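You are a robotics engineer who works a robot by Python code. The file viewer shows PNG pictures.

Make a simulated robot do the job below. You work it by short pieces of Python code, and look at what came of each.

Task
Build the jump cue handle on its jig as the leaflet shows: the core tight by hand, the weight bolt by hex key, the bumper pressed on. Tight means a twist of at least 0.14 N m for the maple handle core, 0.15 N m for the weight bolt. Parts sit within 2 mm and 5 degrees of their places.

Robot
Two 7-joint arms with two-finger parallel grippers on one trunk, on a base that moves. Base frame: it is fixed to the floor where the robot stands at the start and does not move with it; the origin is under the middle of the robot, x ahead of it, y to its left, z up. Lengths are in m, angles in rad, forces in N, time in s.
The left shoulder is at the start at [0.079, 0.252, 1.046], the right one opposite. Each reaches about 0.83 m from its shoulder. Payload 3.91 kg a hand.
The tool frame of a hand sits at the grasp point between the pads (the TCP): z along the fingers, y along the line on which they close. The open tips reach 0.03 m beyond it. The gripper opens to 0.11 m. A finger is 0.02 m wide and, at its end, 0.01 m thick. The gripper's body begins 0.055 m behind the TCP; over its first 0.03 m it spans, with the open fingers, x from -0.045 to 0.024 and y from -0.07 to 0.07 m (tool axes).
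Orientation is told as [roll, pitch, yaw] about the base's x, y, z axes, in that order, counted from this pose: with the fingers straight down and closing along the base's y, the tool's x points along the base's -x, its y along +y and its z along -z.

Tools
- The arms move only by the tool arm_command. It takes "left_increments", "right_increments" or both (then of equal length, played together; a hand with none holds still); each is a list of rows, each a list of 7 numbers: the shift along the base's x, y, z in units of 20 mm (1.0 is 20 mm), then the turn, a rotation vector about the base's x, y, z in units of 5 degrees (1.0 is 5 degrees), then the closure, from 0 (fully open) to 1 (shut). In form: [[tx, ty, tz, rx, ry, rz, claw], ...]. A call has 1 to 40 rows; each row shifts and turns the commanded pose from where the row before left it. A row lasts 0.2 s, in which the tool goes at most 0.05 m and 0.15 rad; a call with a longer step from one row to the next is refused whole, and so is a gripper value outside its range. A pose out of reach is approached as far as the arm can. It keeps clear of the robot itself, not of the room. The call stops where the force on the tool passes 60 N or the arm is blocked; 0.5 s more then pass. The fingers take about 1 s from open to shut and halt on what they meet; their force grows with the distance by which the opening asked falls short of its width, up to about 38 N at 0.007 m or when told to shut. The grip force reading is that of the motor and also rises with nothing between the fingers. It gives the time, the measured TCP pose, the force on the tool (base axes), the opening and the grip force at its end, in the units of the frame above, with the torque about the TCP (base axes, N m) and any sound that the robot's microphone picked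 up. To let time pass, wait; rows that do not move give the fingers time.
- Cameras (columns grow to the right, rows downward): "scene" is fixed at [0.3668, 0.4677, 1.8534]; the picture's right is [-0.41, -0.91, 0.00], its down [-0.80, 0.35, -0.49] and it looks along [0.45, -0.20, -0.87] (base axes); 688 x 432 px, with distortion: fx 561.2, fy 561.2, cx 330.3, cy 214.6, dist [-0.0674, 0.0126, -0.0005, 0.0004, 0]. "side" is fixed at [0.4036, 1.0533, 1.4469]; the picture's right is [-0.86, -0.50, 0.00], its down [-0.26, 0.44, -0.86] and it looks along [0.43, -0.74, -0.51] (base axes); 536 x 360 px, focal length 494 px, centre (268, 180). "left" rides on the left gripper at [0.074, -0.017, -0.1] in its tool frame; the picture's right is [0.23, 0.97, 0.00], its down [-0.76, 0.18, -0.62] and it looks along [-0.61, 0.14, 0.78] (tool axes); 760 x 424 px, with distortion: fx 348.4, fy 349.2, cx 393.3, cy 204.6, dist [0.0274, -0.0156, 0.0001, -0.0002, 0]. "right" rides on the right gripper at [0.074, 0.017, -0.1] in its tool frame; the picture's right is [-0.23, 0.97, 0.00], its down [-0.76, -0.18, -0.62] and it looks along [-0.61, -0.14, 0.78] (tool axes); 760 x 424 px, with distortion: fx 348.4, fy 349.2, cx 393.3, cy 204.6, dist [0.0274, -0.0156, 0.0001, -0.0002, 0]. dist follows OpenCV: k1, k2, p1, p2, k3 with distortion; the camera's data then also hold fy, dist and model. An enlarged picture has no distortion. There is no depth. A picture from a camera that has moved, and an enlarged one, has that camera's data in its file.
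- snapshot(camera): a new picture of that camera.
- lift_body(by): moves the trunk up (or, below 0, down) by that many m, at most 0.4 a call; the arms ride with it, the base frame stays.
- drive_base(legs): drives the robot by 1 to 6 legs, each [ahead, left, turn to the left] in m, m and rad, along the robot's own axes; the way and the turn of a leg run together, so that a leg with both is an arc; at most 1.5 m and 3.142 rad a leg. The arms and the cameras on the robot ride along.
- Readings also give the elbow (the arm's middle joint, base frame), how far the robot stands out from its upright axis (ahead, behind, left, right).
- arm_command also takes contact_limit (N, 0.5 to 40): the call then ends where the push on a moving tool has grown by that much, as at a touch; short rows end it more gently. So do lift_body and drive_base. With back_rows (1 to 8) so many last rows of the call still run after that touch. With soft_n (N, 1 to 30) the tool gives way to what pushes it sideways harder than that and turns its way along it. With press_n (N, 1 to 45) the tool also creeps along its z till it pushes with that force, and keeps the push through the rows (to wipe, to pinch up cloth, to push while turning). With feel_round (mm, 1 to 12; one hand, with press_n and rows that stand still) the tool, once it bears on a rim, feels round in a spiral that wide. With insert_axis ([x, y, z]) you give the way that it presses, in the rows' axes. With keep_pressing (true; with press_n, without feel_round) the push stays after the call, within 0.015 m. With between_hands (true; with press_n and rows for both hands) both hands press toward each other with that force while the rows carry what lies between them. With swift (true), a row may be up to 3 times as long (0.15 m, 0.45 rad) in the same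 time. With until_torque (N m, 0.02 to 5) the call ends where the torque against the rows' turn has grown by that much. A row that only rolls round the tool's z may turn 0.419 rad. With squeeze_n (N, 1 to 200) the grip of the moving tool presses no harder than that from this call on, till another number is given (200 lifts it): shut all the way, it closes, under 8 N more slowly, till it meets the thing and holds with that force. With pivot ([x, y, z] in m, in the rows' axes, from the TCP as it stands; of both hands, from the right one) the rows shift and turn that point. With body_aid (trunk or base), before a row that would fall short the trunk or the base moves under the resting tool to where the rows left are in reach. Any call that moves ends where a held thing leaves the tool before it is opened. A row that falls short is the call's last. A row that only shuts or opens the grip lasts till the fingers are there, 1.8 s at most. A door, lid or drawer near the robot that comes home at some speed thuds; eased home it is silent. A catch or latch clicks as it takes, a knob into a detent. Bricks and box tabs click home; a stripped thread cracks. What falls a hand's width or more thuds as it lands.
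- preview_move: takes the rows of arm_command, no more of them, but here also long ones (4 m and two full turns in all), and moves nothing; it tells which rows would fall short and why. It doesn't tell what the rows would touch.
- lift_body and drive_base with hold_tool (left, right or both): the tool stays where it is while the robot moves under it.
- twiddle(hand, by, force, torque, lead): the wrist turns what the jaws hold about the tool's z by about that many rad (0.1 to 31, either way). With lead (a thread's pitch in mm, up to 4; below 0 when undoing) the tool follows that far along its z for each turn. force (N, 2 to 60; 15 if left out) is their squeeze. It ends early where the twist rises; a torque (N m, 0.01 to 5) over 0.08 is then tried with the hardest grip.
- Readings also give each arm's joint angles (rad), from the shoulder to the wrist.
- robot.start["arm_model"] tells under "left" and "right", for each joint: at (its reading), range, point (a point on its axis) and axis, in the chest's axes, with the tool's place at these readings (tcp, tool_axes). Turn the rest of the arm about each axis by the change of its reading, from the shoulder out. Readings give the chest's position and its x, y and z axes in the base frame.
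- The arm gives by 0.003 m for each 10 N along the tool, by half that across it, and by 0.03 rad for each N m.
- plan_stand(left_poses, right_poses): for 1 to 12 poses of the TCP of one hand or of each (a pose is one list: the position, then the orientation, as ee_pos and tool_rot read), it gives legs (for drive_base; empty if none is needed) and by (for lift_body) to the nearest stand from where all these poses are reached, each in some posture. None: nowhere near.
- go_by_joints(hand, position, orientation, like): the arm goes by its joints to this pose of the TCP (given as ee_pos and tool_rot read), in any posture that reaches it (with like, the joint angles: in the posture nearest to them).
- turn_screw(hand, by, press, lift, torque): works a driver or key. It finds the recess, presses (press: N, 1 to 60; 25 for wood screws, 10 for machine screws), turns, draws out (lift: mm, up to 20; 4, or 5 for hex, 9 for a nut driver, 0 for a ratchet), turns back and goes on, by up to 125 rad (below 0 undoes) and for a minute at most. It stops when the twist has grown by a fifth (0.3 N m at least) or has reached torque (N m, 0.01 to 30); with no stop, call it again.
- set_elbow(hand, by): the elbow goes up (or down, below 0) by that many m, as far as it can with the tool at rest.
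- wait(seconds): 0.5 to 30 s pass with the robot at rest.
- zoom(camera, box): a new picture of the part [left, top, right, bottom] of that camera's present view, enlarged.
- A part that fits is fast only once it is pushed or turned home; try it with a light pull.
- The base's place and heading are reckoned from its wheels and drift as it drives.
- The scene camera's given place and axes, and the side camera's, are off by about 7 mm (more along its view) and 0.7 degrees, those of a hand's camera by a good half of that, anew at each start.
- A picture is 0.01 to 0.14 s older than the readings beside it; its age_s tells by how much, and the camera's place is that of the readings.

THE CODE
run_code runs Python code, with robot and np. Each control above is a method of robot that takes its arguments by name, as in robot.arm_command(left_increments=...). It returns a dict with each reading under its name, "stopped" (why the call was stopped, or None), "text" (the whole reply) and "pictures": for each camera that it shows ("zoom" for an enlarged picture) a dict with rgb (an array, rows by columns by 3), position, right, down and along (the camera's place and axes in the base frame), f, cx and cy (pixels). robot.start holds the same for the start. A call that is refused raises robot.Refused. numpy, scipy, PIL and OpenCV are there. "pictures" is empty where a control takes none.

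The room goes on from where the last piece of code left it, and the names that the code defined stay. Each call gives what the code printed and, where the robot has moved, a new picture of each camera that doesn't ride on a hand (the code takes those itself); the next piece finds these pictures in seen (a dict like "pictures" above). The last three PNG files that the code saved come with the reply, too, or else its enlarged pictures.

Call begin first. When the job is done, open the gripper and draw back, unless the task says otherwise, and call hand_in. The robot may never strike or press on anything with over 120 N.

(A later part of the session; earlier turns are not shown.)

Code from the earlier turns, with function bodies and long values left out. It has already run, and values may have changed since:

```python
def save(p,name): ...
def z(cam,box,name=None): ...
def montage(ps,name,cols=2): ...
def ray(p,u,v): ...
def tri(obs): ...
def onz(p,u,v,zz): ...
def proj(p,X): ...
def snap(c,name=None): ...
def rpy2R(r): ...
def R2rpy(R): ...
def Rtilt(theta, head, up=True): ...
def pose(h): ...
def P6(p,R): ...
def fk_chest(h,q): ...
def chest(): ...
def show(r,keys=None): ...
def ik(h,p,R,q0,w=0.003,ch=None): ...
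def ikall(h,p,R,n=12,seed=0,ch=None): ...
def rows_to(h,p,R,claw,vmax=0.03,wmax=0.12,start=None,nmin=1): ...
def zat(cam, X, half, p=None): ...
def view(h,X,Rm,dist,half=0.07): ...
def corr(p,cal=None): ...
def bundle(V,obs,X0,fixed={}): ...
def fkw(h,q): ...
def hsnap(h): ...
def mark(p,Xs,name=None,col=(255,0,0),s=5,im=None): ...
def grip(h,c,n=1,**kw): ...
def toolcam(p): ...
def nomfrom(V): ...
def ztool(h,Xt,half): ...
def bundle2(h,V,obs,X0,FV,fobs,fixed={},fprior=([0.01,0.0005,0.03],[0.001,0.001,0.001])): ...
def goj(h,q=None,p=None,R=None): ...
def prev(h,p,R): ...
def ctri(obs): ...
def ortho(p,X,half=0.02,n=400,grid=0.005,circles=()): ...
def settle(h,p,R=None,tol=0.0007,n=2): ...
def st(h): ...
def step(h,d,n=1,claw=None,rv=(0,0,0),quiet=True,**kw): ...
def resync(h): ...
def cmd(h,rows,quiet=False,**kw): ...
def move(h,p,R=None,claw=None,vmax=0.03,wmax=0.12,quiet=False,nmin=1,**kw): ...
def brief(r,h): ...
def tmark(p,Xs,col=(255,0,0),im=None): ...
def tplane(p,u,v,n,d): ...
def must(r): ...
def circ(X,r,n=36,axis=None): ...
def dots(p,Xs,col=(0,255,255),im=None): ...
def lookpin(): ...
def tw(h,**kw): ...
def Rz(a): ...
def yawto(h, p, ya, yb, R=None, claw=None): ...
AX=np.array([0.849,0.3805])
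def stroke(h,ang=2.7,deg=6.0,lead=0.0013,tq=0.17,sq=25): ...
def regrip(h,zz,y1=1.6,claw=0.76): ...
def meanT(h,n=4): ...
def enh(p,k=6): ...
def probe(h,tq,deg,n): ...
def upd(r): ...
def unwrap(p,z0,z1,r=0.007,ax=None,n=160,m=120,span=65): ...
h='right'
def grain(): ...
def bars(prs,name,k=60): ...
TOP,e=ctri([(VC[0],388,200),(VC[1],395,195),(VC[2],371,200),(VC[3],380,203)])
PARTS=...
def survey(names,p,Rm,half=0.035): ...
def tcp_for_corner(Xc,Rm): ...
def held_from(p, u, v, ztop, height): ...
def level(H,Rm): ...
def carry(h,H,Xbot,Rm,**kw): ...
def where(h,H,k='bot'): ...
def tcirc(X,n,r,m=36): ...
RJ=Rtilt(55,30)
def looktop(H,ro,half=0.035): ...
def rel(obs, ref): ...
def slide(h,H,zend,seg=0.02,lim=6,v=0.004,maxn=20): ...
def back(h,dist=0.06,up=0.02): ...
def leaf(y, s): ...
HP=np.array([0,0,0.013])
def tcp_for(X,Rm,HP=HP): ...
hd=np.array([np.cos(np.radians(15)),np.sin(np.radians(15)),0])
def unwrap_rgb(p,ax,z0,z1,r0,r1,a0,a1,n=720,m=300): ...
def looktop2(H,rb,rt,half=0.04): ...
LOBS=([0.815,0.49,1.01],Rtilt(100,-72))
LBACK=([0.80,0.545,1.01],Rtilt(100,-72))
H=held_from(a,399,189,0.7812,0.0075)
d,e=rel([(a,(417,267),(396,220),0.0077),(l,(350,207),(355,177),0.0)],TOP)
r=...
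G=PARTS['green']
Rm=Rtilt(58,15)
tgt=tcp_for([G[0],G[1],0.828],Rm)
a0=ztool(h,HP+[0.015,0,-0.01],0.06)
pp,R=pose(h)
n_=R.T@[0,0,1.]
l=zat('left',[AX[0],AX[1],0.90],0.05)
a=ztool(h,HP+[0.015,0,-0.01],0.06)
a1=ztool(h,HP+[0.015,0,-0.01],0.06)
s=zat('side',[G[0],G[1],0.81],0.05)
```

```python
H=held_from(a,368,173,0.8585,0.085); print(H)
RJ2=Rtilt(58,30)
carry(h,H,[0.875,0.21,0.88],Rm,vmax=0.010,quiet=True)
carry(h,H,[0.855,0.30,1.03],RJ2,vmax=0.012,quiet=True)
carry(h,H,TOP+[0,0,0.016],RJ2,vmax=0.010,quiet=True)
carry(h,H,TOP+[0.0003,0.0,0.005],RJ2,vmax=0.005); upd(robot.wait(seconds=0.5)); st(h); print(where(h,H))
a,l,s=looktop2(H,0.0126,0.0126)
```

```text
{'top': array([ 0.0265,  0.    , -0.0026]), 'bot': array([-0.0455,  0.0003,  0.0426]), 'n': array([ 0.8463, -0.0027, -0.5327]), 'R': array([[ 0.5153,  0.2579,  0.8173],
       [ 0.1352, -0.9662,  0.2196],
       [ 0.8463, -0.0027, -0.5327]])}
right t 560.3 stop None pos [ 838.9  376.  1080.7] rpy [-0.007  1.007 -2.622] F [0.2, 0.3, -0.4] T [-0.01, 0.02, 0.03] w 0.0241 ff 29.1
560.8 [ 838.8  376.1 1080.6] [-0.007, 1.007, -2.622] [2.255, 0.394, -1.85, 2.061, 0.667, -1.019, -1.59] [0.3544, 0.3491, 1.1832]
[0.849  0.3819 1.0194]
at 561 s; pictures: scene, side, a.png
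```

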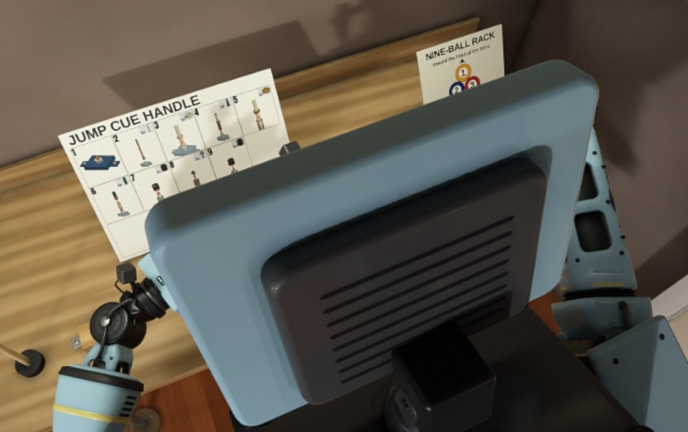

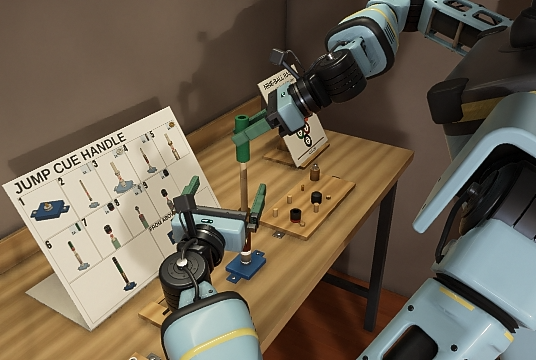

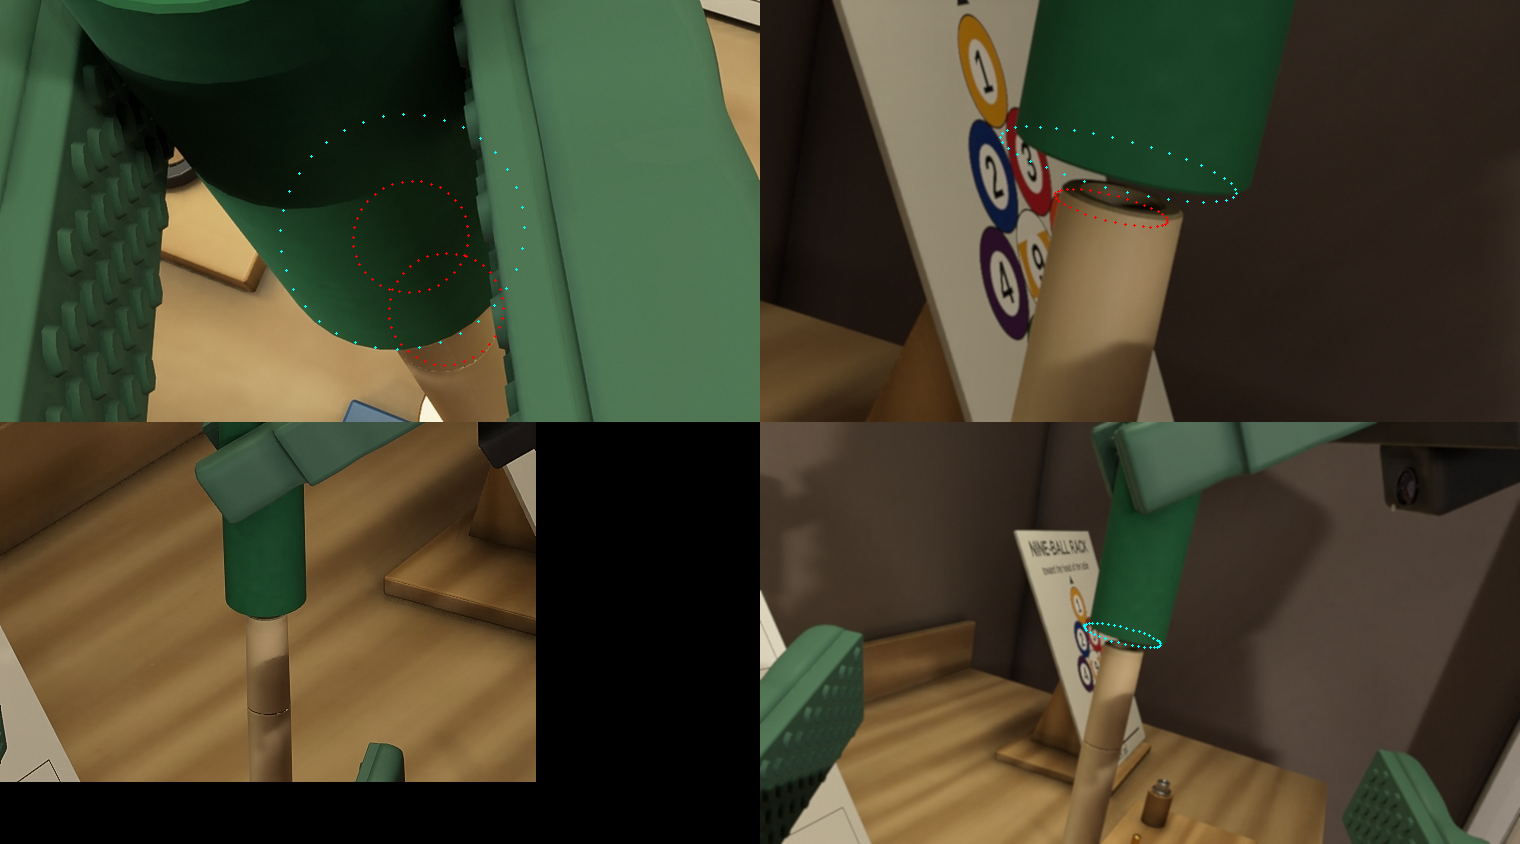

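```python
step(h,[0.0004,-0.0010,-0.002],2)
r=must(step(h,[0,0,-0.020],16,quiet=False,contact_limit=4))
must(move('left',*LBACK,quiet=True,vmax=0.02))
r=slide(h,H,0.911,lim=7)
if r is None:
    r=step(h,[0,0,-0.010],10,quiet=False,contact_limit=3); print(where(h,H))
a=ztool(h,H['top'],0.06); s=zat('side',[AX[0],AX[1],0.97],0.07); l=zat('left',[AX[0],AX[1],0.905],0.05); montage([a,s,l],'a.png')
```

```text
right t 565.1 stop None pos [ 840.   374.6 1059. ] rpy [-0.007  1.007 -2.622] F [0.6, -0.3, 0.7] T [-0.01, 0.05, 0.01] w 0.0241 ff 28.4
0 [850.3 379.8 979.3] [ 0.4   0.12 -0.2 ] 0.0241
1 [849.9 380.7 957.3] [-0.38  0.01 -0.21] 0.0241
2 [849.3 379.7 938.1] [-0.03  0.02 -0.19] 0.0241
3 [849.6 381.4 916.5] [-0.67 -0.34 -0.04] 0.0241
4 [849.8 380.3 911.3] [0.02 0.68 0.44] 0.0241
right t 577.1 stop stopped in row 10 (right hand): the force on the tool changed by as much as was asked; the commanded pose now lies on the row's line, as far along as the tool got pos [839.3 374.7 966.7] rpy [-0.004  1.007 -2.619] F [0.6, 0.0, 0.1] T [0.0, -0.03, 0.02] w 0.0241 ff 28.9
   >> stopped in row 10 (right hand): the force on the tool changed by as much as was asked; the commanded pose now lies on the row's line, as far along as the tool got
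[0.8495 0.3805 0.9055]
at 577 s; pictures: scene, side, a.png
```

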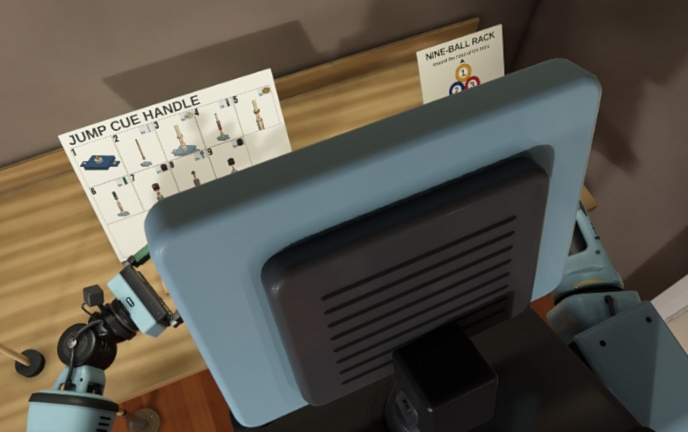

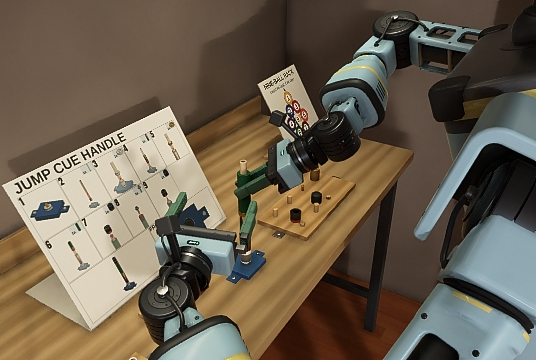

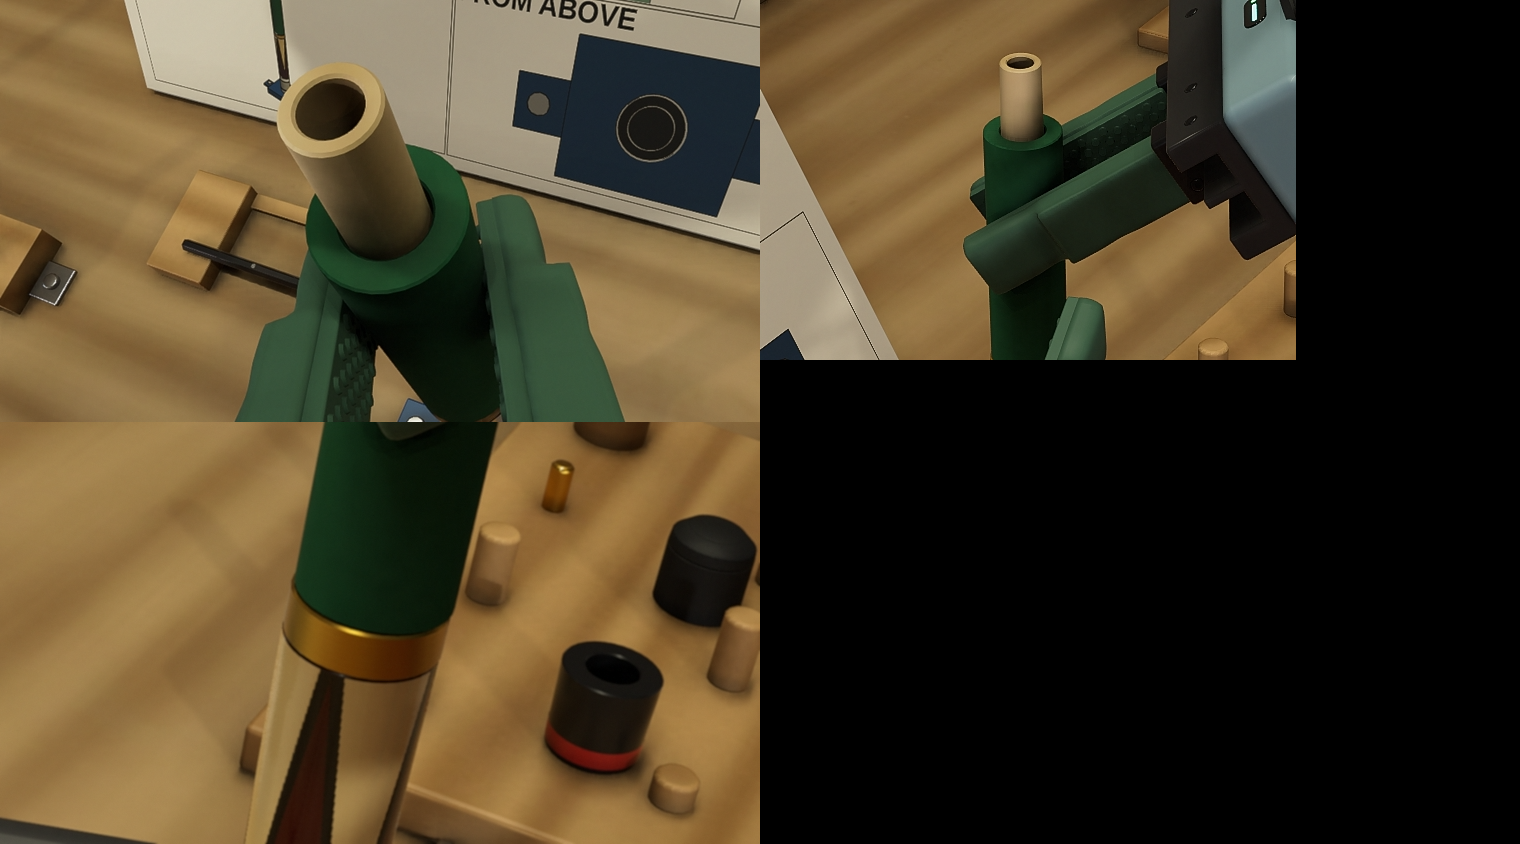

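```python
grip(h,0.6,1,quiet=True); back(h,0.065,0.0)
W=PARTS['cap']; Rm=Rtilt(55,5); hd5=np.array([np.cos(np.radians(5)),np.sin(np.radians(5)),0])
must(move(h,[0.79,0.22,0.92],Rm,quiet=True,claw=0.58))
must(move('left',*LOBS,quiet=True,vmax=0.02))
tgt=tcp_for_corner(np.array([W[0],W[1],0.7785])+hd5*0.004,Rm)
must(move(h,tgt+[0,0,0.05],Rm,quiet=True,vmax=0.015))
must(move(h,tgt,Rm,vmax=0.006,contact_limit=4)); upd(robot.wait(seconds=0.5))
a=zat(h,W,0.045); b=zat('side',W,0.06)
montage([dots(a,circ([W[0],W[1],0.798],0.0136)+circ([W[0],W[1],0.7735],0.0136)),b['rgb']],'a.png')
```

```text
right t 586.0 stop None pos [814.9 187.8 803.4] rpy [-0.002  0.958 -3.058] F [0.7, -0.4, -0.6] T [-0.02, 0.01, -0.02] w 0.0461 ff 0.1
at 586 s; pictures: scene, side, a.png
```

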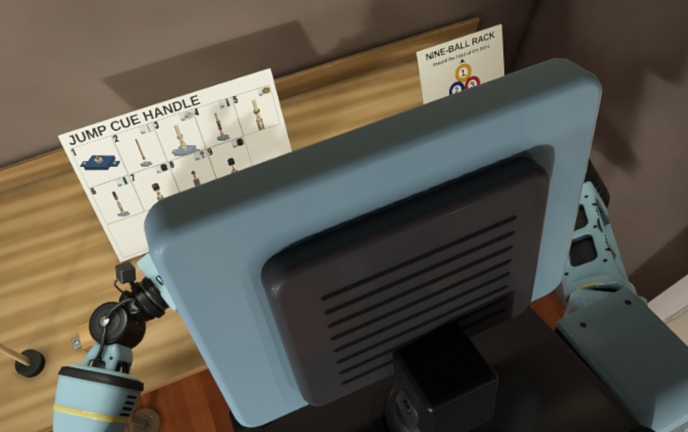

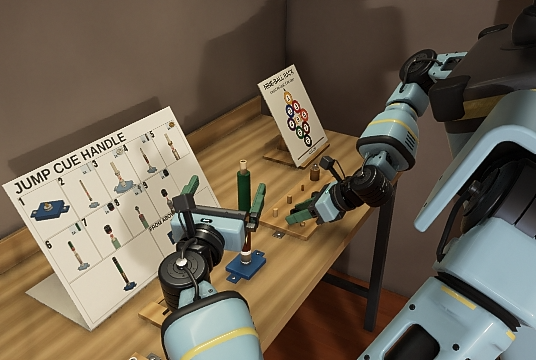

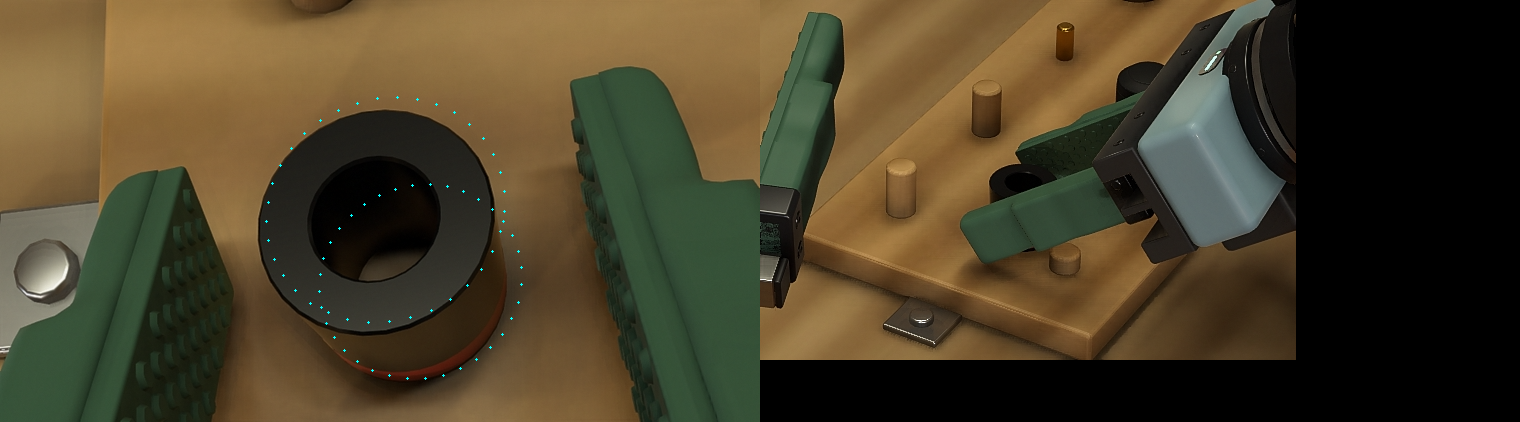

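```python
step(h,[-0.0008,0.0015,0],2)
grip(h,0.69,1,quiet=True); grip(h,1.0,2,squeeze_n=30)
a=ztool(h,[0,0,0.02],0.04)
must(step(h,[0,0,0.02],5,quiet=False,contact_limit=8)); upd(robot.wait(seconds=0.5))
a1=ztool(h,[0,0,0.02],0.04); s=zat('side',W,0.05)
montage([a,a1,s],'a.png')
```

```text
right t 588.6 stop None pos [814.3 189.2 802.1] rpy [-0.002  0.958 -3.058] F [-0.15, 0.02, 0.04] T [0.0, 0.02, -0.02] w 0.0256 ff 27.4
right t 590.0 stop None pos [814.9 191.  823.8] rpy [ 0.     0.958 -3.058] F [-0.4, -0.2, 0.0] T [0.01, 0.0, 0.0] w 0.0256 ff 27.2
at 590 s; pictures: scene, side, a.png
```

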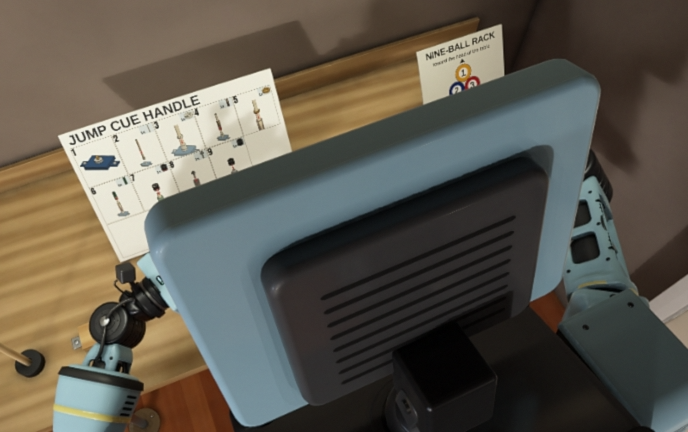

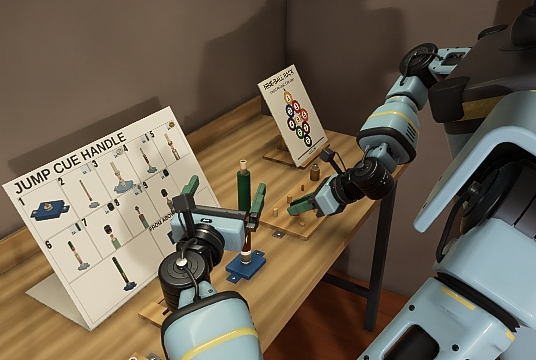

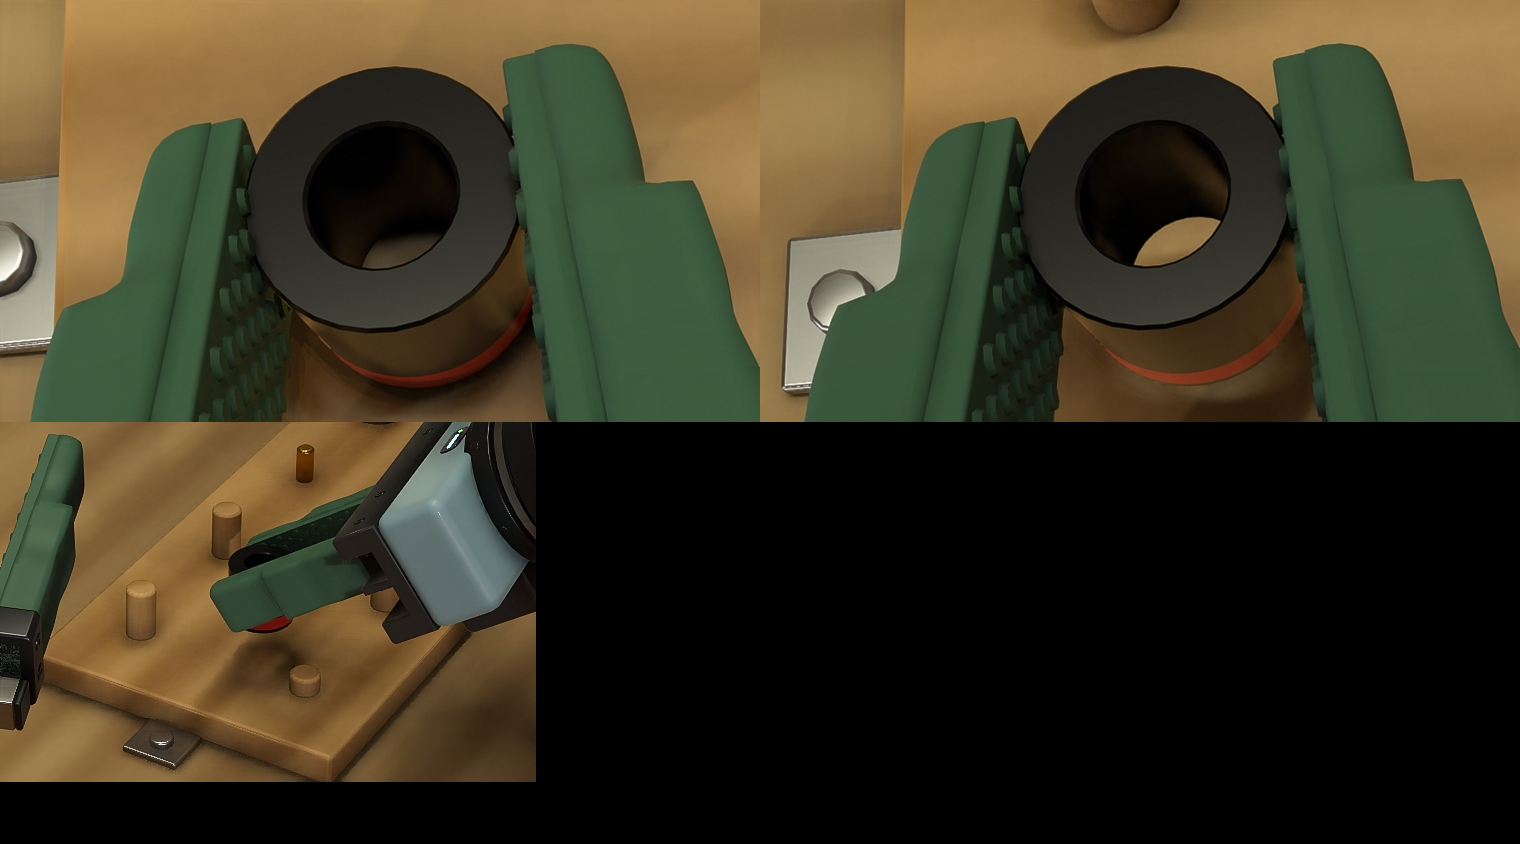

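```python
H=held_from(a,382,196,0.7975,0.024); print(H)
carry(h,H,[0.825,0.20,0.86],Rm,vmax=0.010,quiet=True)
carry(h,H,[0.83,0.30,1.035],RJ,vmax=0.012,quiet=True)
carry(h,H,TOP+[0,0,0.016],RJ,vmax=0.010,quiet=True)
carry(h,H,TOP+[0.0005,0.0,0.005],RJ,vmax=0.005); upd(robot.wait(seconds=0.5)); st(h); print(where(h,H))
a,l,s=looktop2(H,0.013,0.0136)
```

```text
{'top': array([0.0055, 0.0002, 0.0159]), 'bot': array([-0.0141,  0.0002,  0.0297]), 'n': array([ 0.818 , -0.0012, -0.5752]), 'R': array([[ 0.5731,  0.0851,  0.815 ],
       [ 0.048 , -0.9964,  0.0703],
       [ 0.818 , -0.0012, -0.5752]])}
right t 599.3 stop None pos [ 836.2  372.6 1047.7] rpy [-0.007  0.961 -2.619] F [-0.4, -0.5, 0.3] T [-0.01, -0.01, -0.03] w 0.0256 ff 27.5
599.8 [ 836.1  372.7 1047.9] [-0.005, 0.961, -2.619] [2.217, 0.384, -1.888, 2.056, 0.646, -1.011, -1.576] [0.3553, 0.3477, 1.1836]
[0.8502 0.3808 1.0193]
at 600 s; pictures: scene, side, a.png
```

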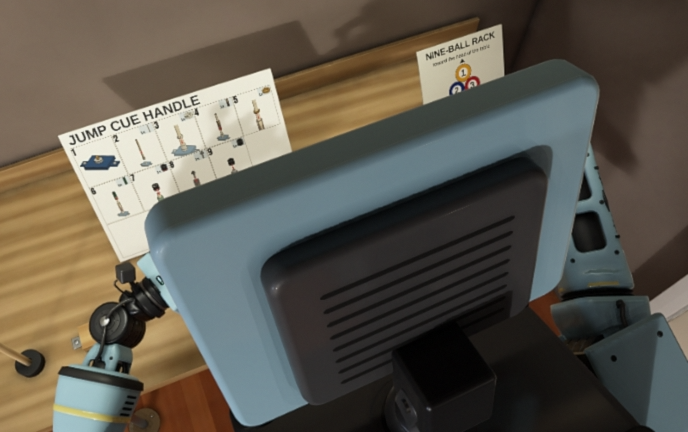

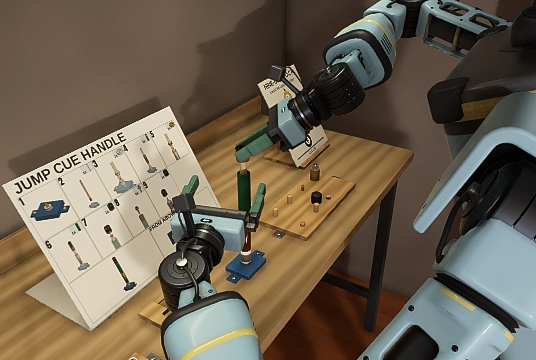

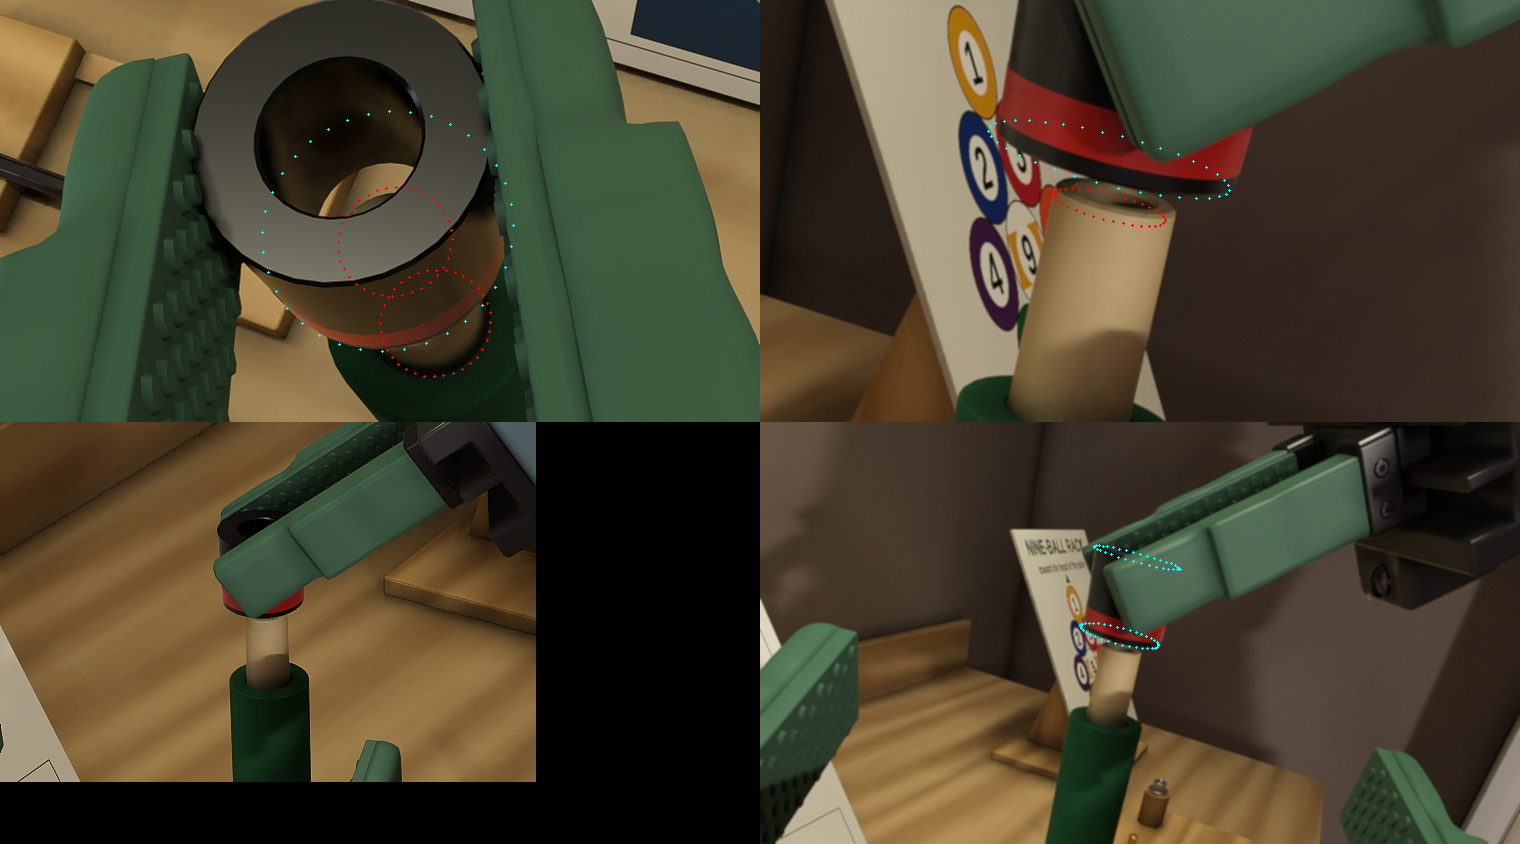

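```python
step(h,[-0.0007,-0.0005,-0.002],2)
r=must(step(h,[0,0,-0.020],16,quiet=False,contact_limit=4))
r=step(h,[0,0,-0.011],11,quiet=False,contact_limit=3); print(where(h,H))
if r['stopped'] and where(h,H)[2]<0.9925:
    grip(h,0.58,1,quiet=True); back(h,0.05,0.03); upd(robot.wait(seconds=0.5))
a=zat(h,TOP,0.04); s=zat('side',TOP-[0,0,0.01],0.05); l=zat('left',TOP-[0,0,0.01],0.05); montage([a,s,l],'a.png')
```

```text
right t 603.9 stop None pos [ 832.8  372.7 1028.4] rpy [-0.005  0.961 -2.619] F [0.9, -1.3, -0.9] T [-0.02, 0.0, -0.03] w 0.0256 ff 26.8
right t 606.5 stop stopped in row 10 (right hand): the force on the tool changed by as much as was asked; the commanded pose now lies on the row's line, as far along as the tool got pos [ 834.9  372.8 1019.2] rpy [-0.005  0.961 -2.619] F [0.7, 0.3, 0.5] T [0.0, -0.04, 0.01] w 0.0256 ff 27.3
   >> stopped in row 10 (right hand): the force on the tool changed by as much as was asked; the commanded pose now lies on the row's line, as far along as the tool got
[0.849  0.3809 0.9906]
at 609 s; pictures: scene, side, a.png
```

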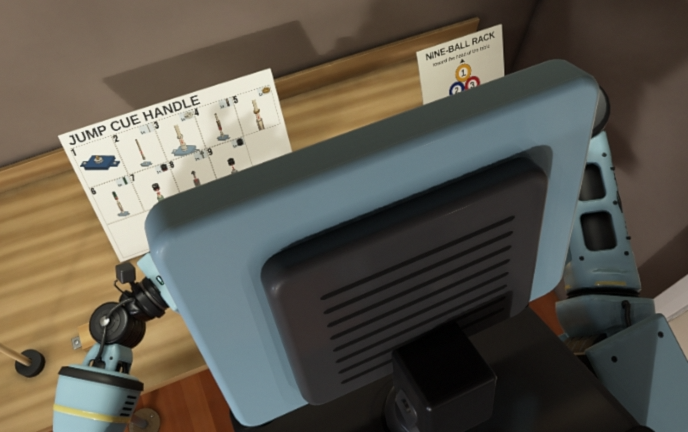

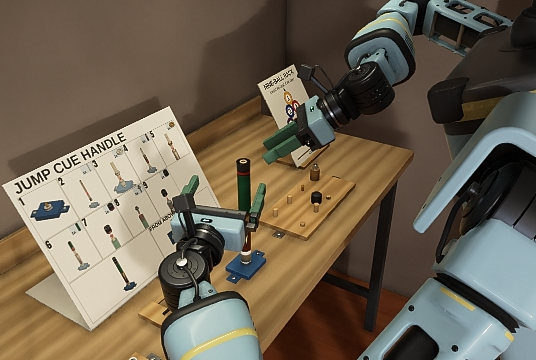

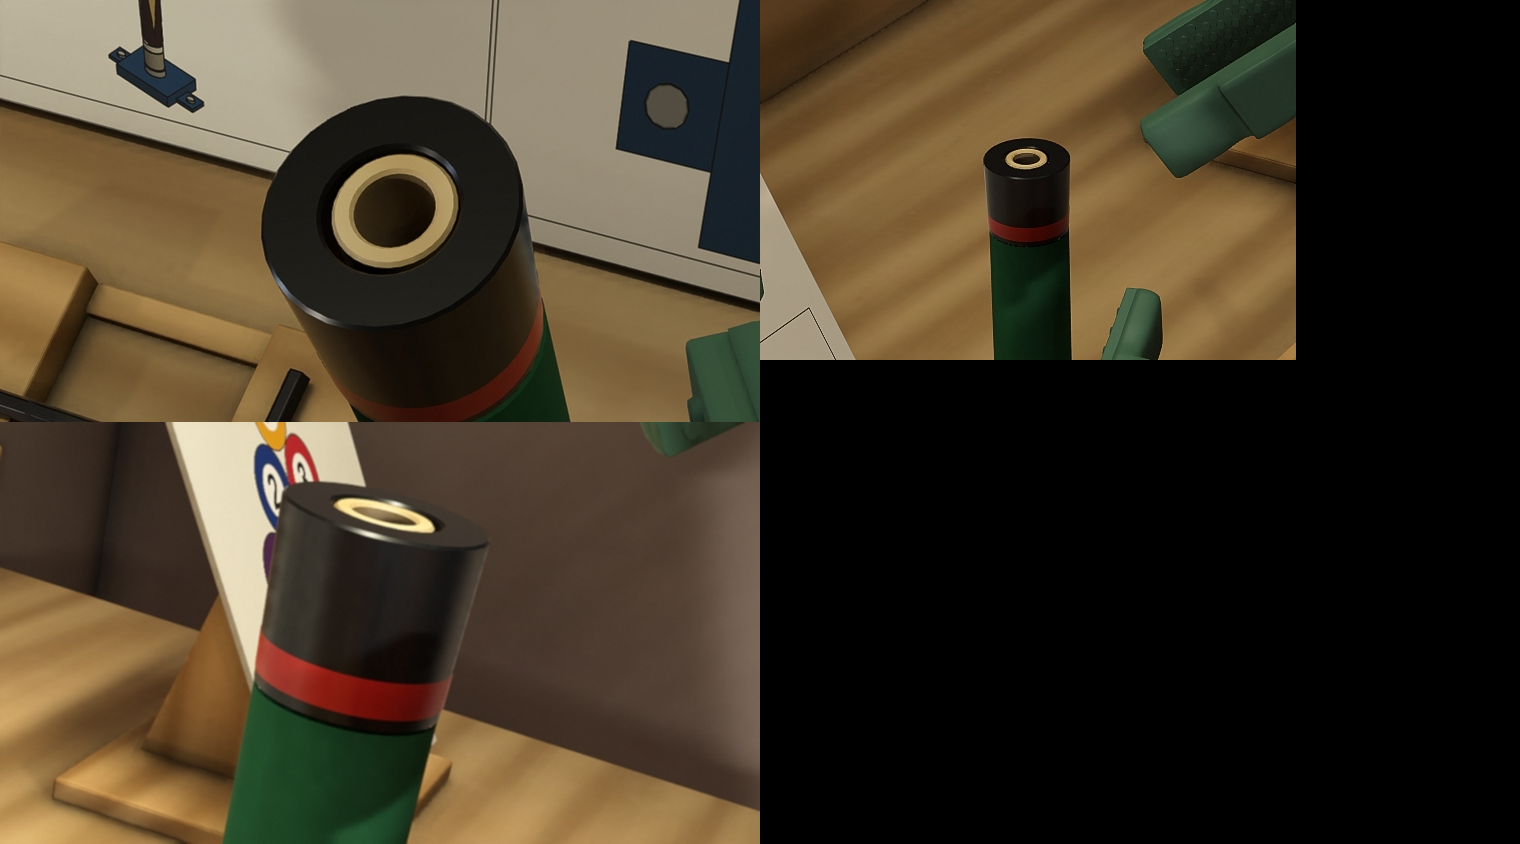

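```python
B=PARTS['bolt']
must(move(h,[0.80,0.2,1.02],Rtilt(45,20),quiet=True,claw=0.7))
must(move(h,[0.83,0.0,0.87],Rtilt(60,0),quiet=True)); upd(robot.wait(seconds=0.5))
v1=zat(h,B-[0,0,0.005],0.03)
must(move(h,[0.86,-0.005,0.90],Rtilt(10,-20),quiet=True))
RB=Rtilt(0,-60)
must(move(h,[B[0],B[1],0.875],RB,quiet=True)); upd(robot.wait(seconds=0.5)); st(h)
v2=zat(h,B-[0,0,0.005],0.03)
cs=circ(B,0.0062)+circ(B-[0,0,0.008],0.0095)
montage([dots(v1,cs),dots(v2,cs)],'a.png')
```

```text
617.5 [878.1  -9.6 874.6] [-0.004, -0.004, 2.095] [2.014, 0.834, -2.005, 1.403, 1.681, -1.185, -1.553] [0.3542, 0.348, 1.1846]
at 618 s; pictures: scene, side, a.png
```

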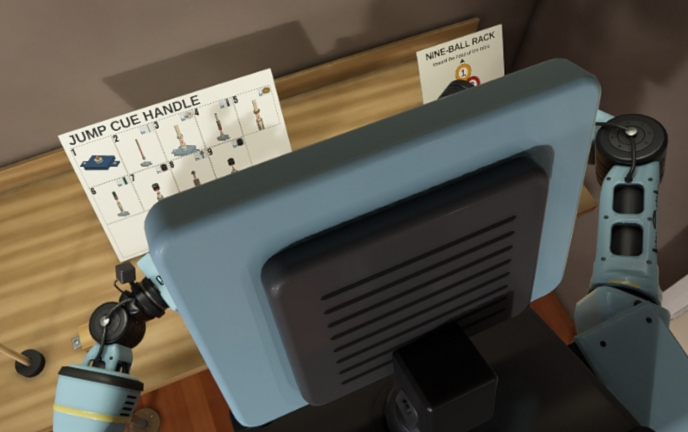

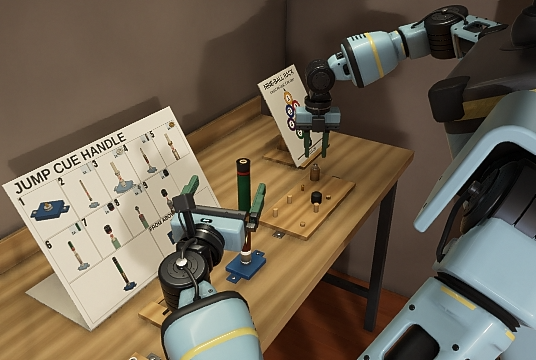

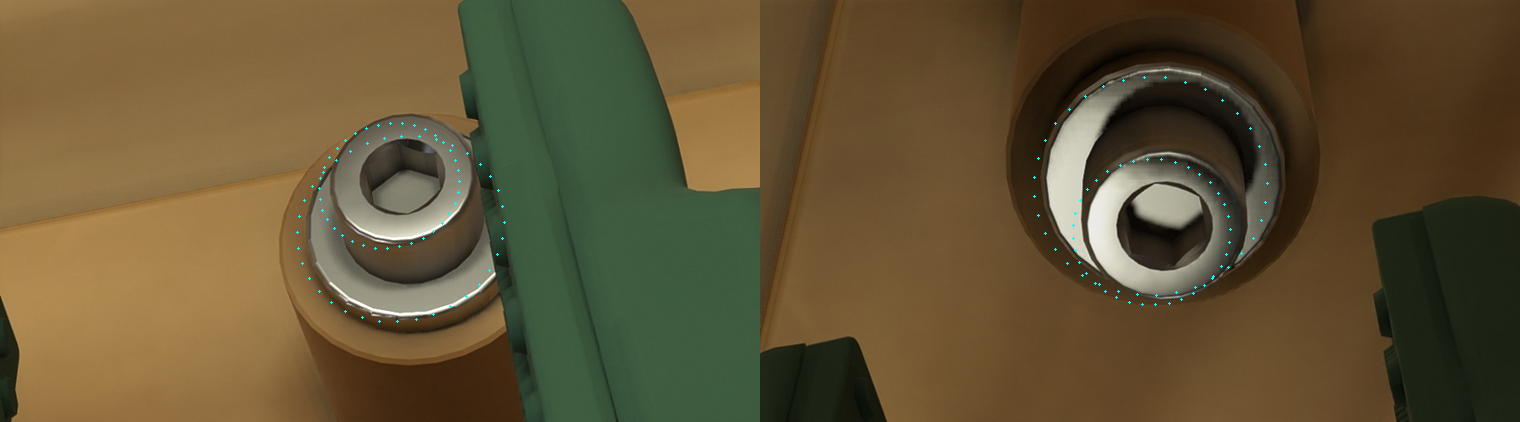

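```python
B,e=ctri([(v1,402,176),(v2,404,227)]); print(B,e)
Bv=onz(corr(v2),404,227,B[2]); print(Bv)
must(move(h,[B[0],B[1],B[2]+0.036],RB,quiet=True,claw=0.8,vmax=0.008)); upd(robot.wait(seconds=0.5)); st(h)
a=ztool(h,[0,0,0.033],0.03); s=zat('side',B,0.04)
montage([dots(toolcam(a),tcirc(np.array([0,0,pose(h)[0][2]-B[2]]),[0,0,1.],0.0065)),s['rgb']],'a.png')
```

```text
[ 0.8768 -0.0111  0.8194] [0.13, 0.13]
[ 0.8768 -0.0113  0.8194]
619.0 [877.9 -10.2 854.6] [-0.002, -0.004, 2.095] [1.993, 0.82, -2.035, 1.381, 1.686, -1.14, -1.564] [0.3543, 0.348, 1.1843]
at 619 s; pictures: scene, side, a.png
```

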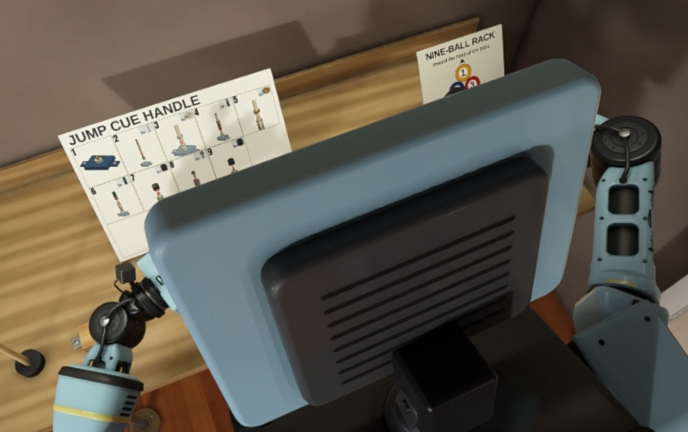

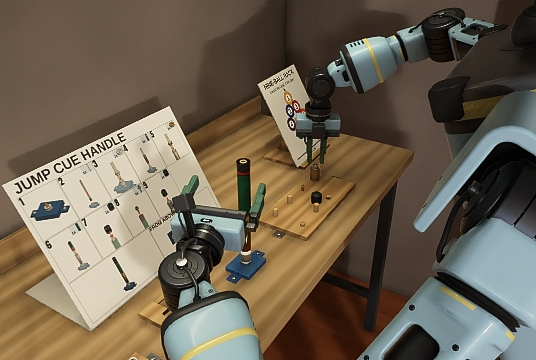

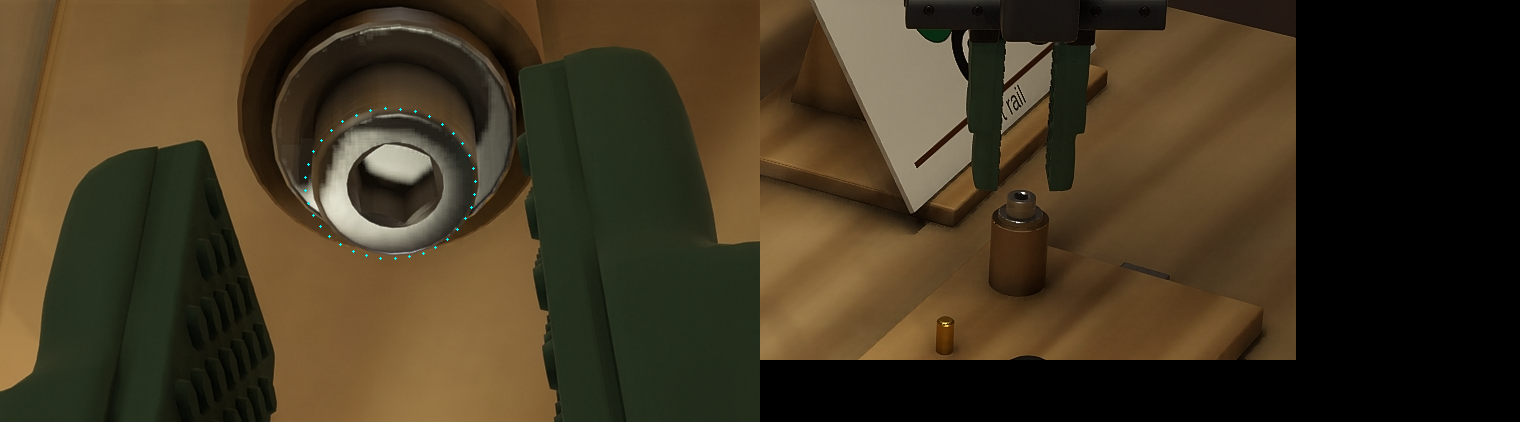

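```python
grip(h,0.835,1,quiet=True)
r=step(h,[-0.0003,-0.0002,-0.016],16,quiet=False,contact_limit=2.5); print('tips',pose(h)[0][2]-0.0297)
step(h,[0,0,0.0007],1)
grip(h,1.0,2,squeeze_n=30)
a=ztool(h,[0,0,0.028],0.03); zg=pose(h)[0][2]
must(step(h,[0,0,0.04],14,quiet=False,contact_limit=8)); upd(robot.wait(seconds=0.5))
a1=ztool(h,[0,0,0.035],0.04); s=zat('side',B+[0,0,0.02],0.04)
montage([a,a1,s],'a.png')
```

```text
right t 623.0 stop None pos [877.9 -10.7 841.5] rpy [-0.004 -0.004  2.095] F [-1.4, -0.1, 2.9] T [0.03, 0.03, 0.02] w 0.0178 ff 0.1
tips 0.8118000000000001
right t 624.3 stop None pos [878.  -10.6 841.5] rpy [-0.002 -0.001  2.095] F [0.09, -0.35, 2.67] T [-0.04, 0.02, 0.01] w 0.0115 ff 29.9
right t 627.6 stop None pos [876.5 -11.2 880.3] rpy [-0.002 -0.001  2.095] F [0.2, 0.3, 0.3] T [-0.06, -0.02, 0.03] w 0.0115 ff 30.0
at 628 s; pictures: scene, side, a.png
```

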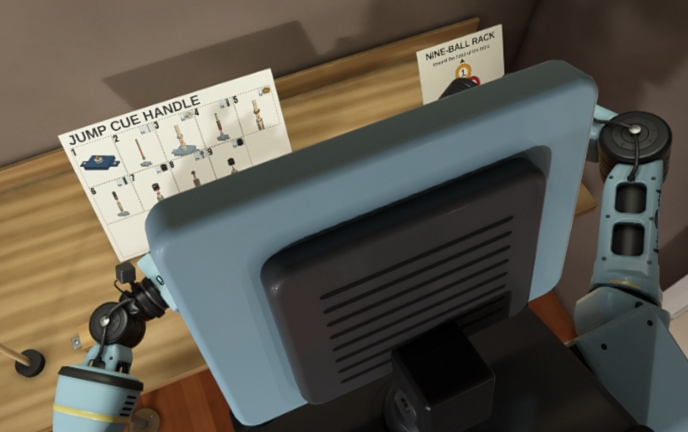

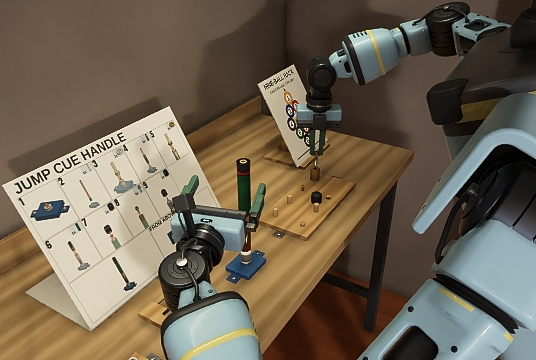

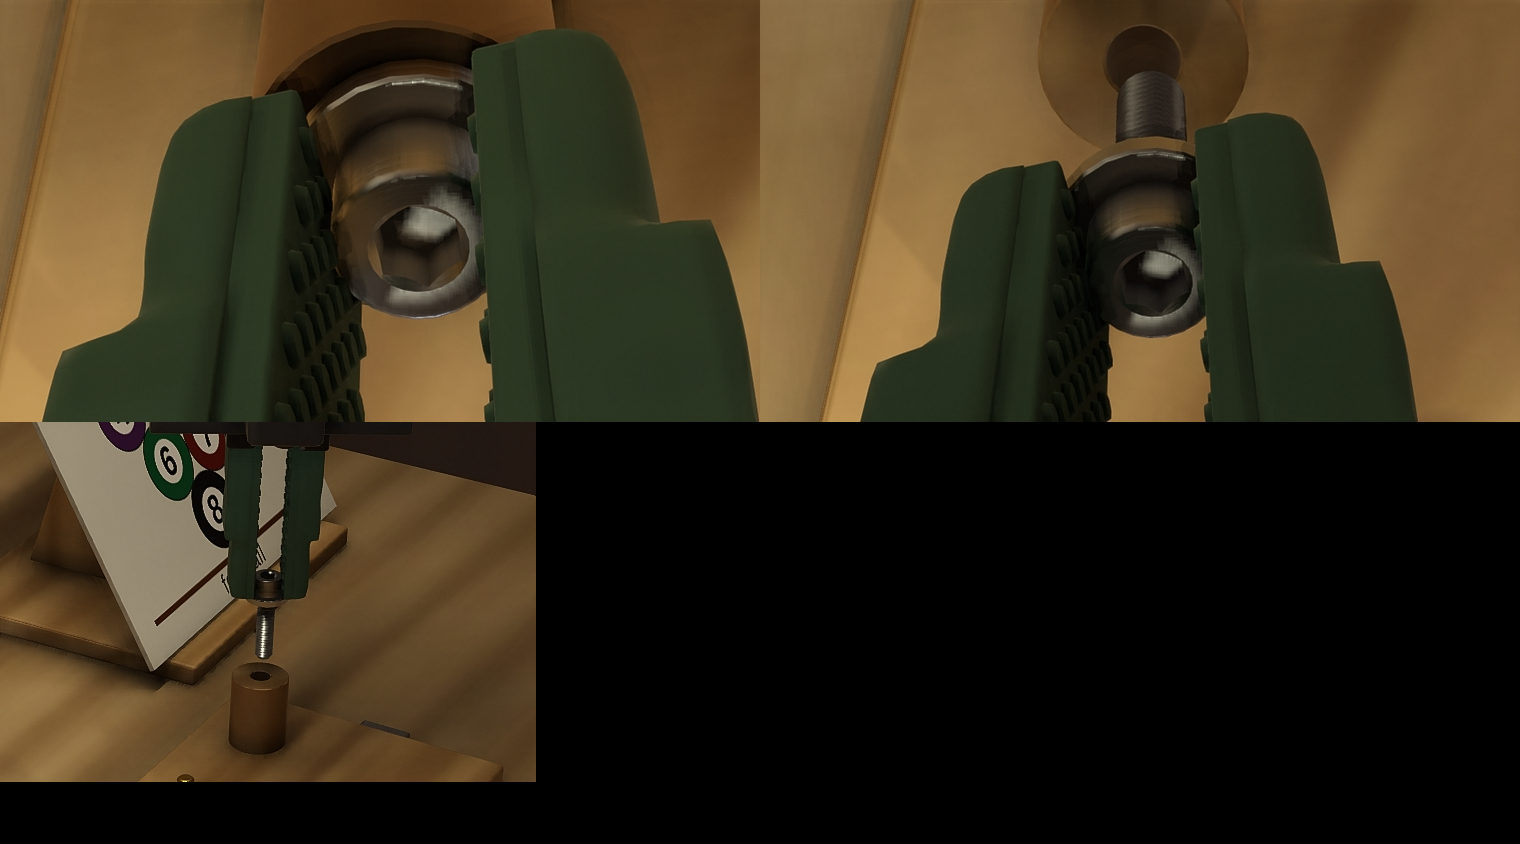

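```python
must(move(h,[0.87,0.03,0.93],RB,vmax=0.010,quiet=True))
must(move(h,[0.855,0.29,1.10],RB,vmax=0.012,quiet=True))
must(move(h,[TOP[0],TOP[1],1.095],RB,vmax=0.010,quiet=True))
must(move(h,[TOP[0],TOP[1],1.083],RB,vmax=0.004)); upd(robot.wait(seconds=0.5)); st(h)
def lookbolt(zc=0.015):
    a=zat(h,TOP+[0,0,0.004],0.03); l=zat('left',TOP+[0,0,zc],0.05); s=zat('side',TOP+[0,0,0.01],0.04)
    ax=[TOP+[0,0,k*0.004] for k in range(12)]
    montage([dots(a,circ(TOP,0.0061)+ax),dots(l,circ(TOP,0.0061)+ax),s['rgb']],'a.png'); return a,l,s
a,l,s=lookbolt()
```

```text
right t 639.1 stop None pos [ 846.9  382.3 1082.2] rpy [-0.003 -0.002  2.095] F [-0.2, 0.7, -0.3] T [-0.02, 0.01, 0.01] w 0.0114 ff 29.6
639.6 [ 847.   382.4 1082. ] [-0.003, -0.002, 2.095] [2.3, 0.03, -1.799, 1.203, 1.965, -1.497, -0.972] [0.3549, 0.3495, 1.1861]
at 640 s; pictures: scene, side, a.png
```

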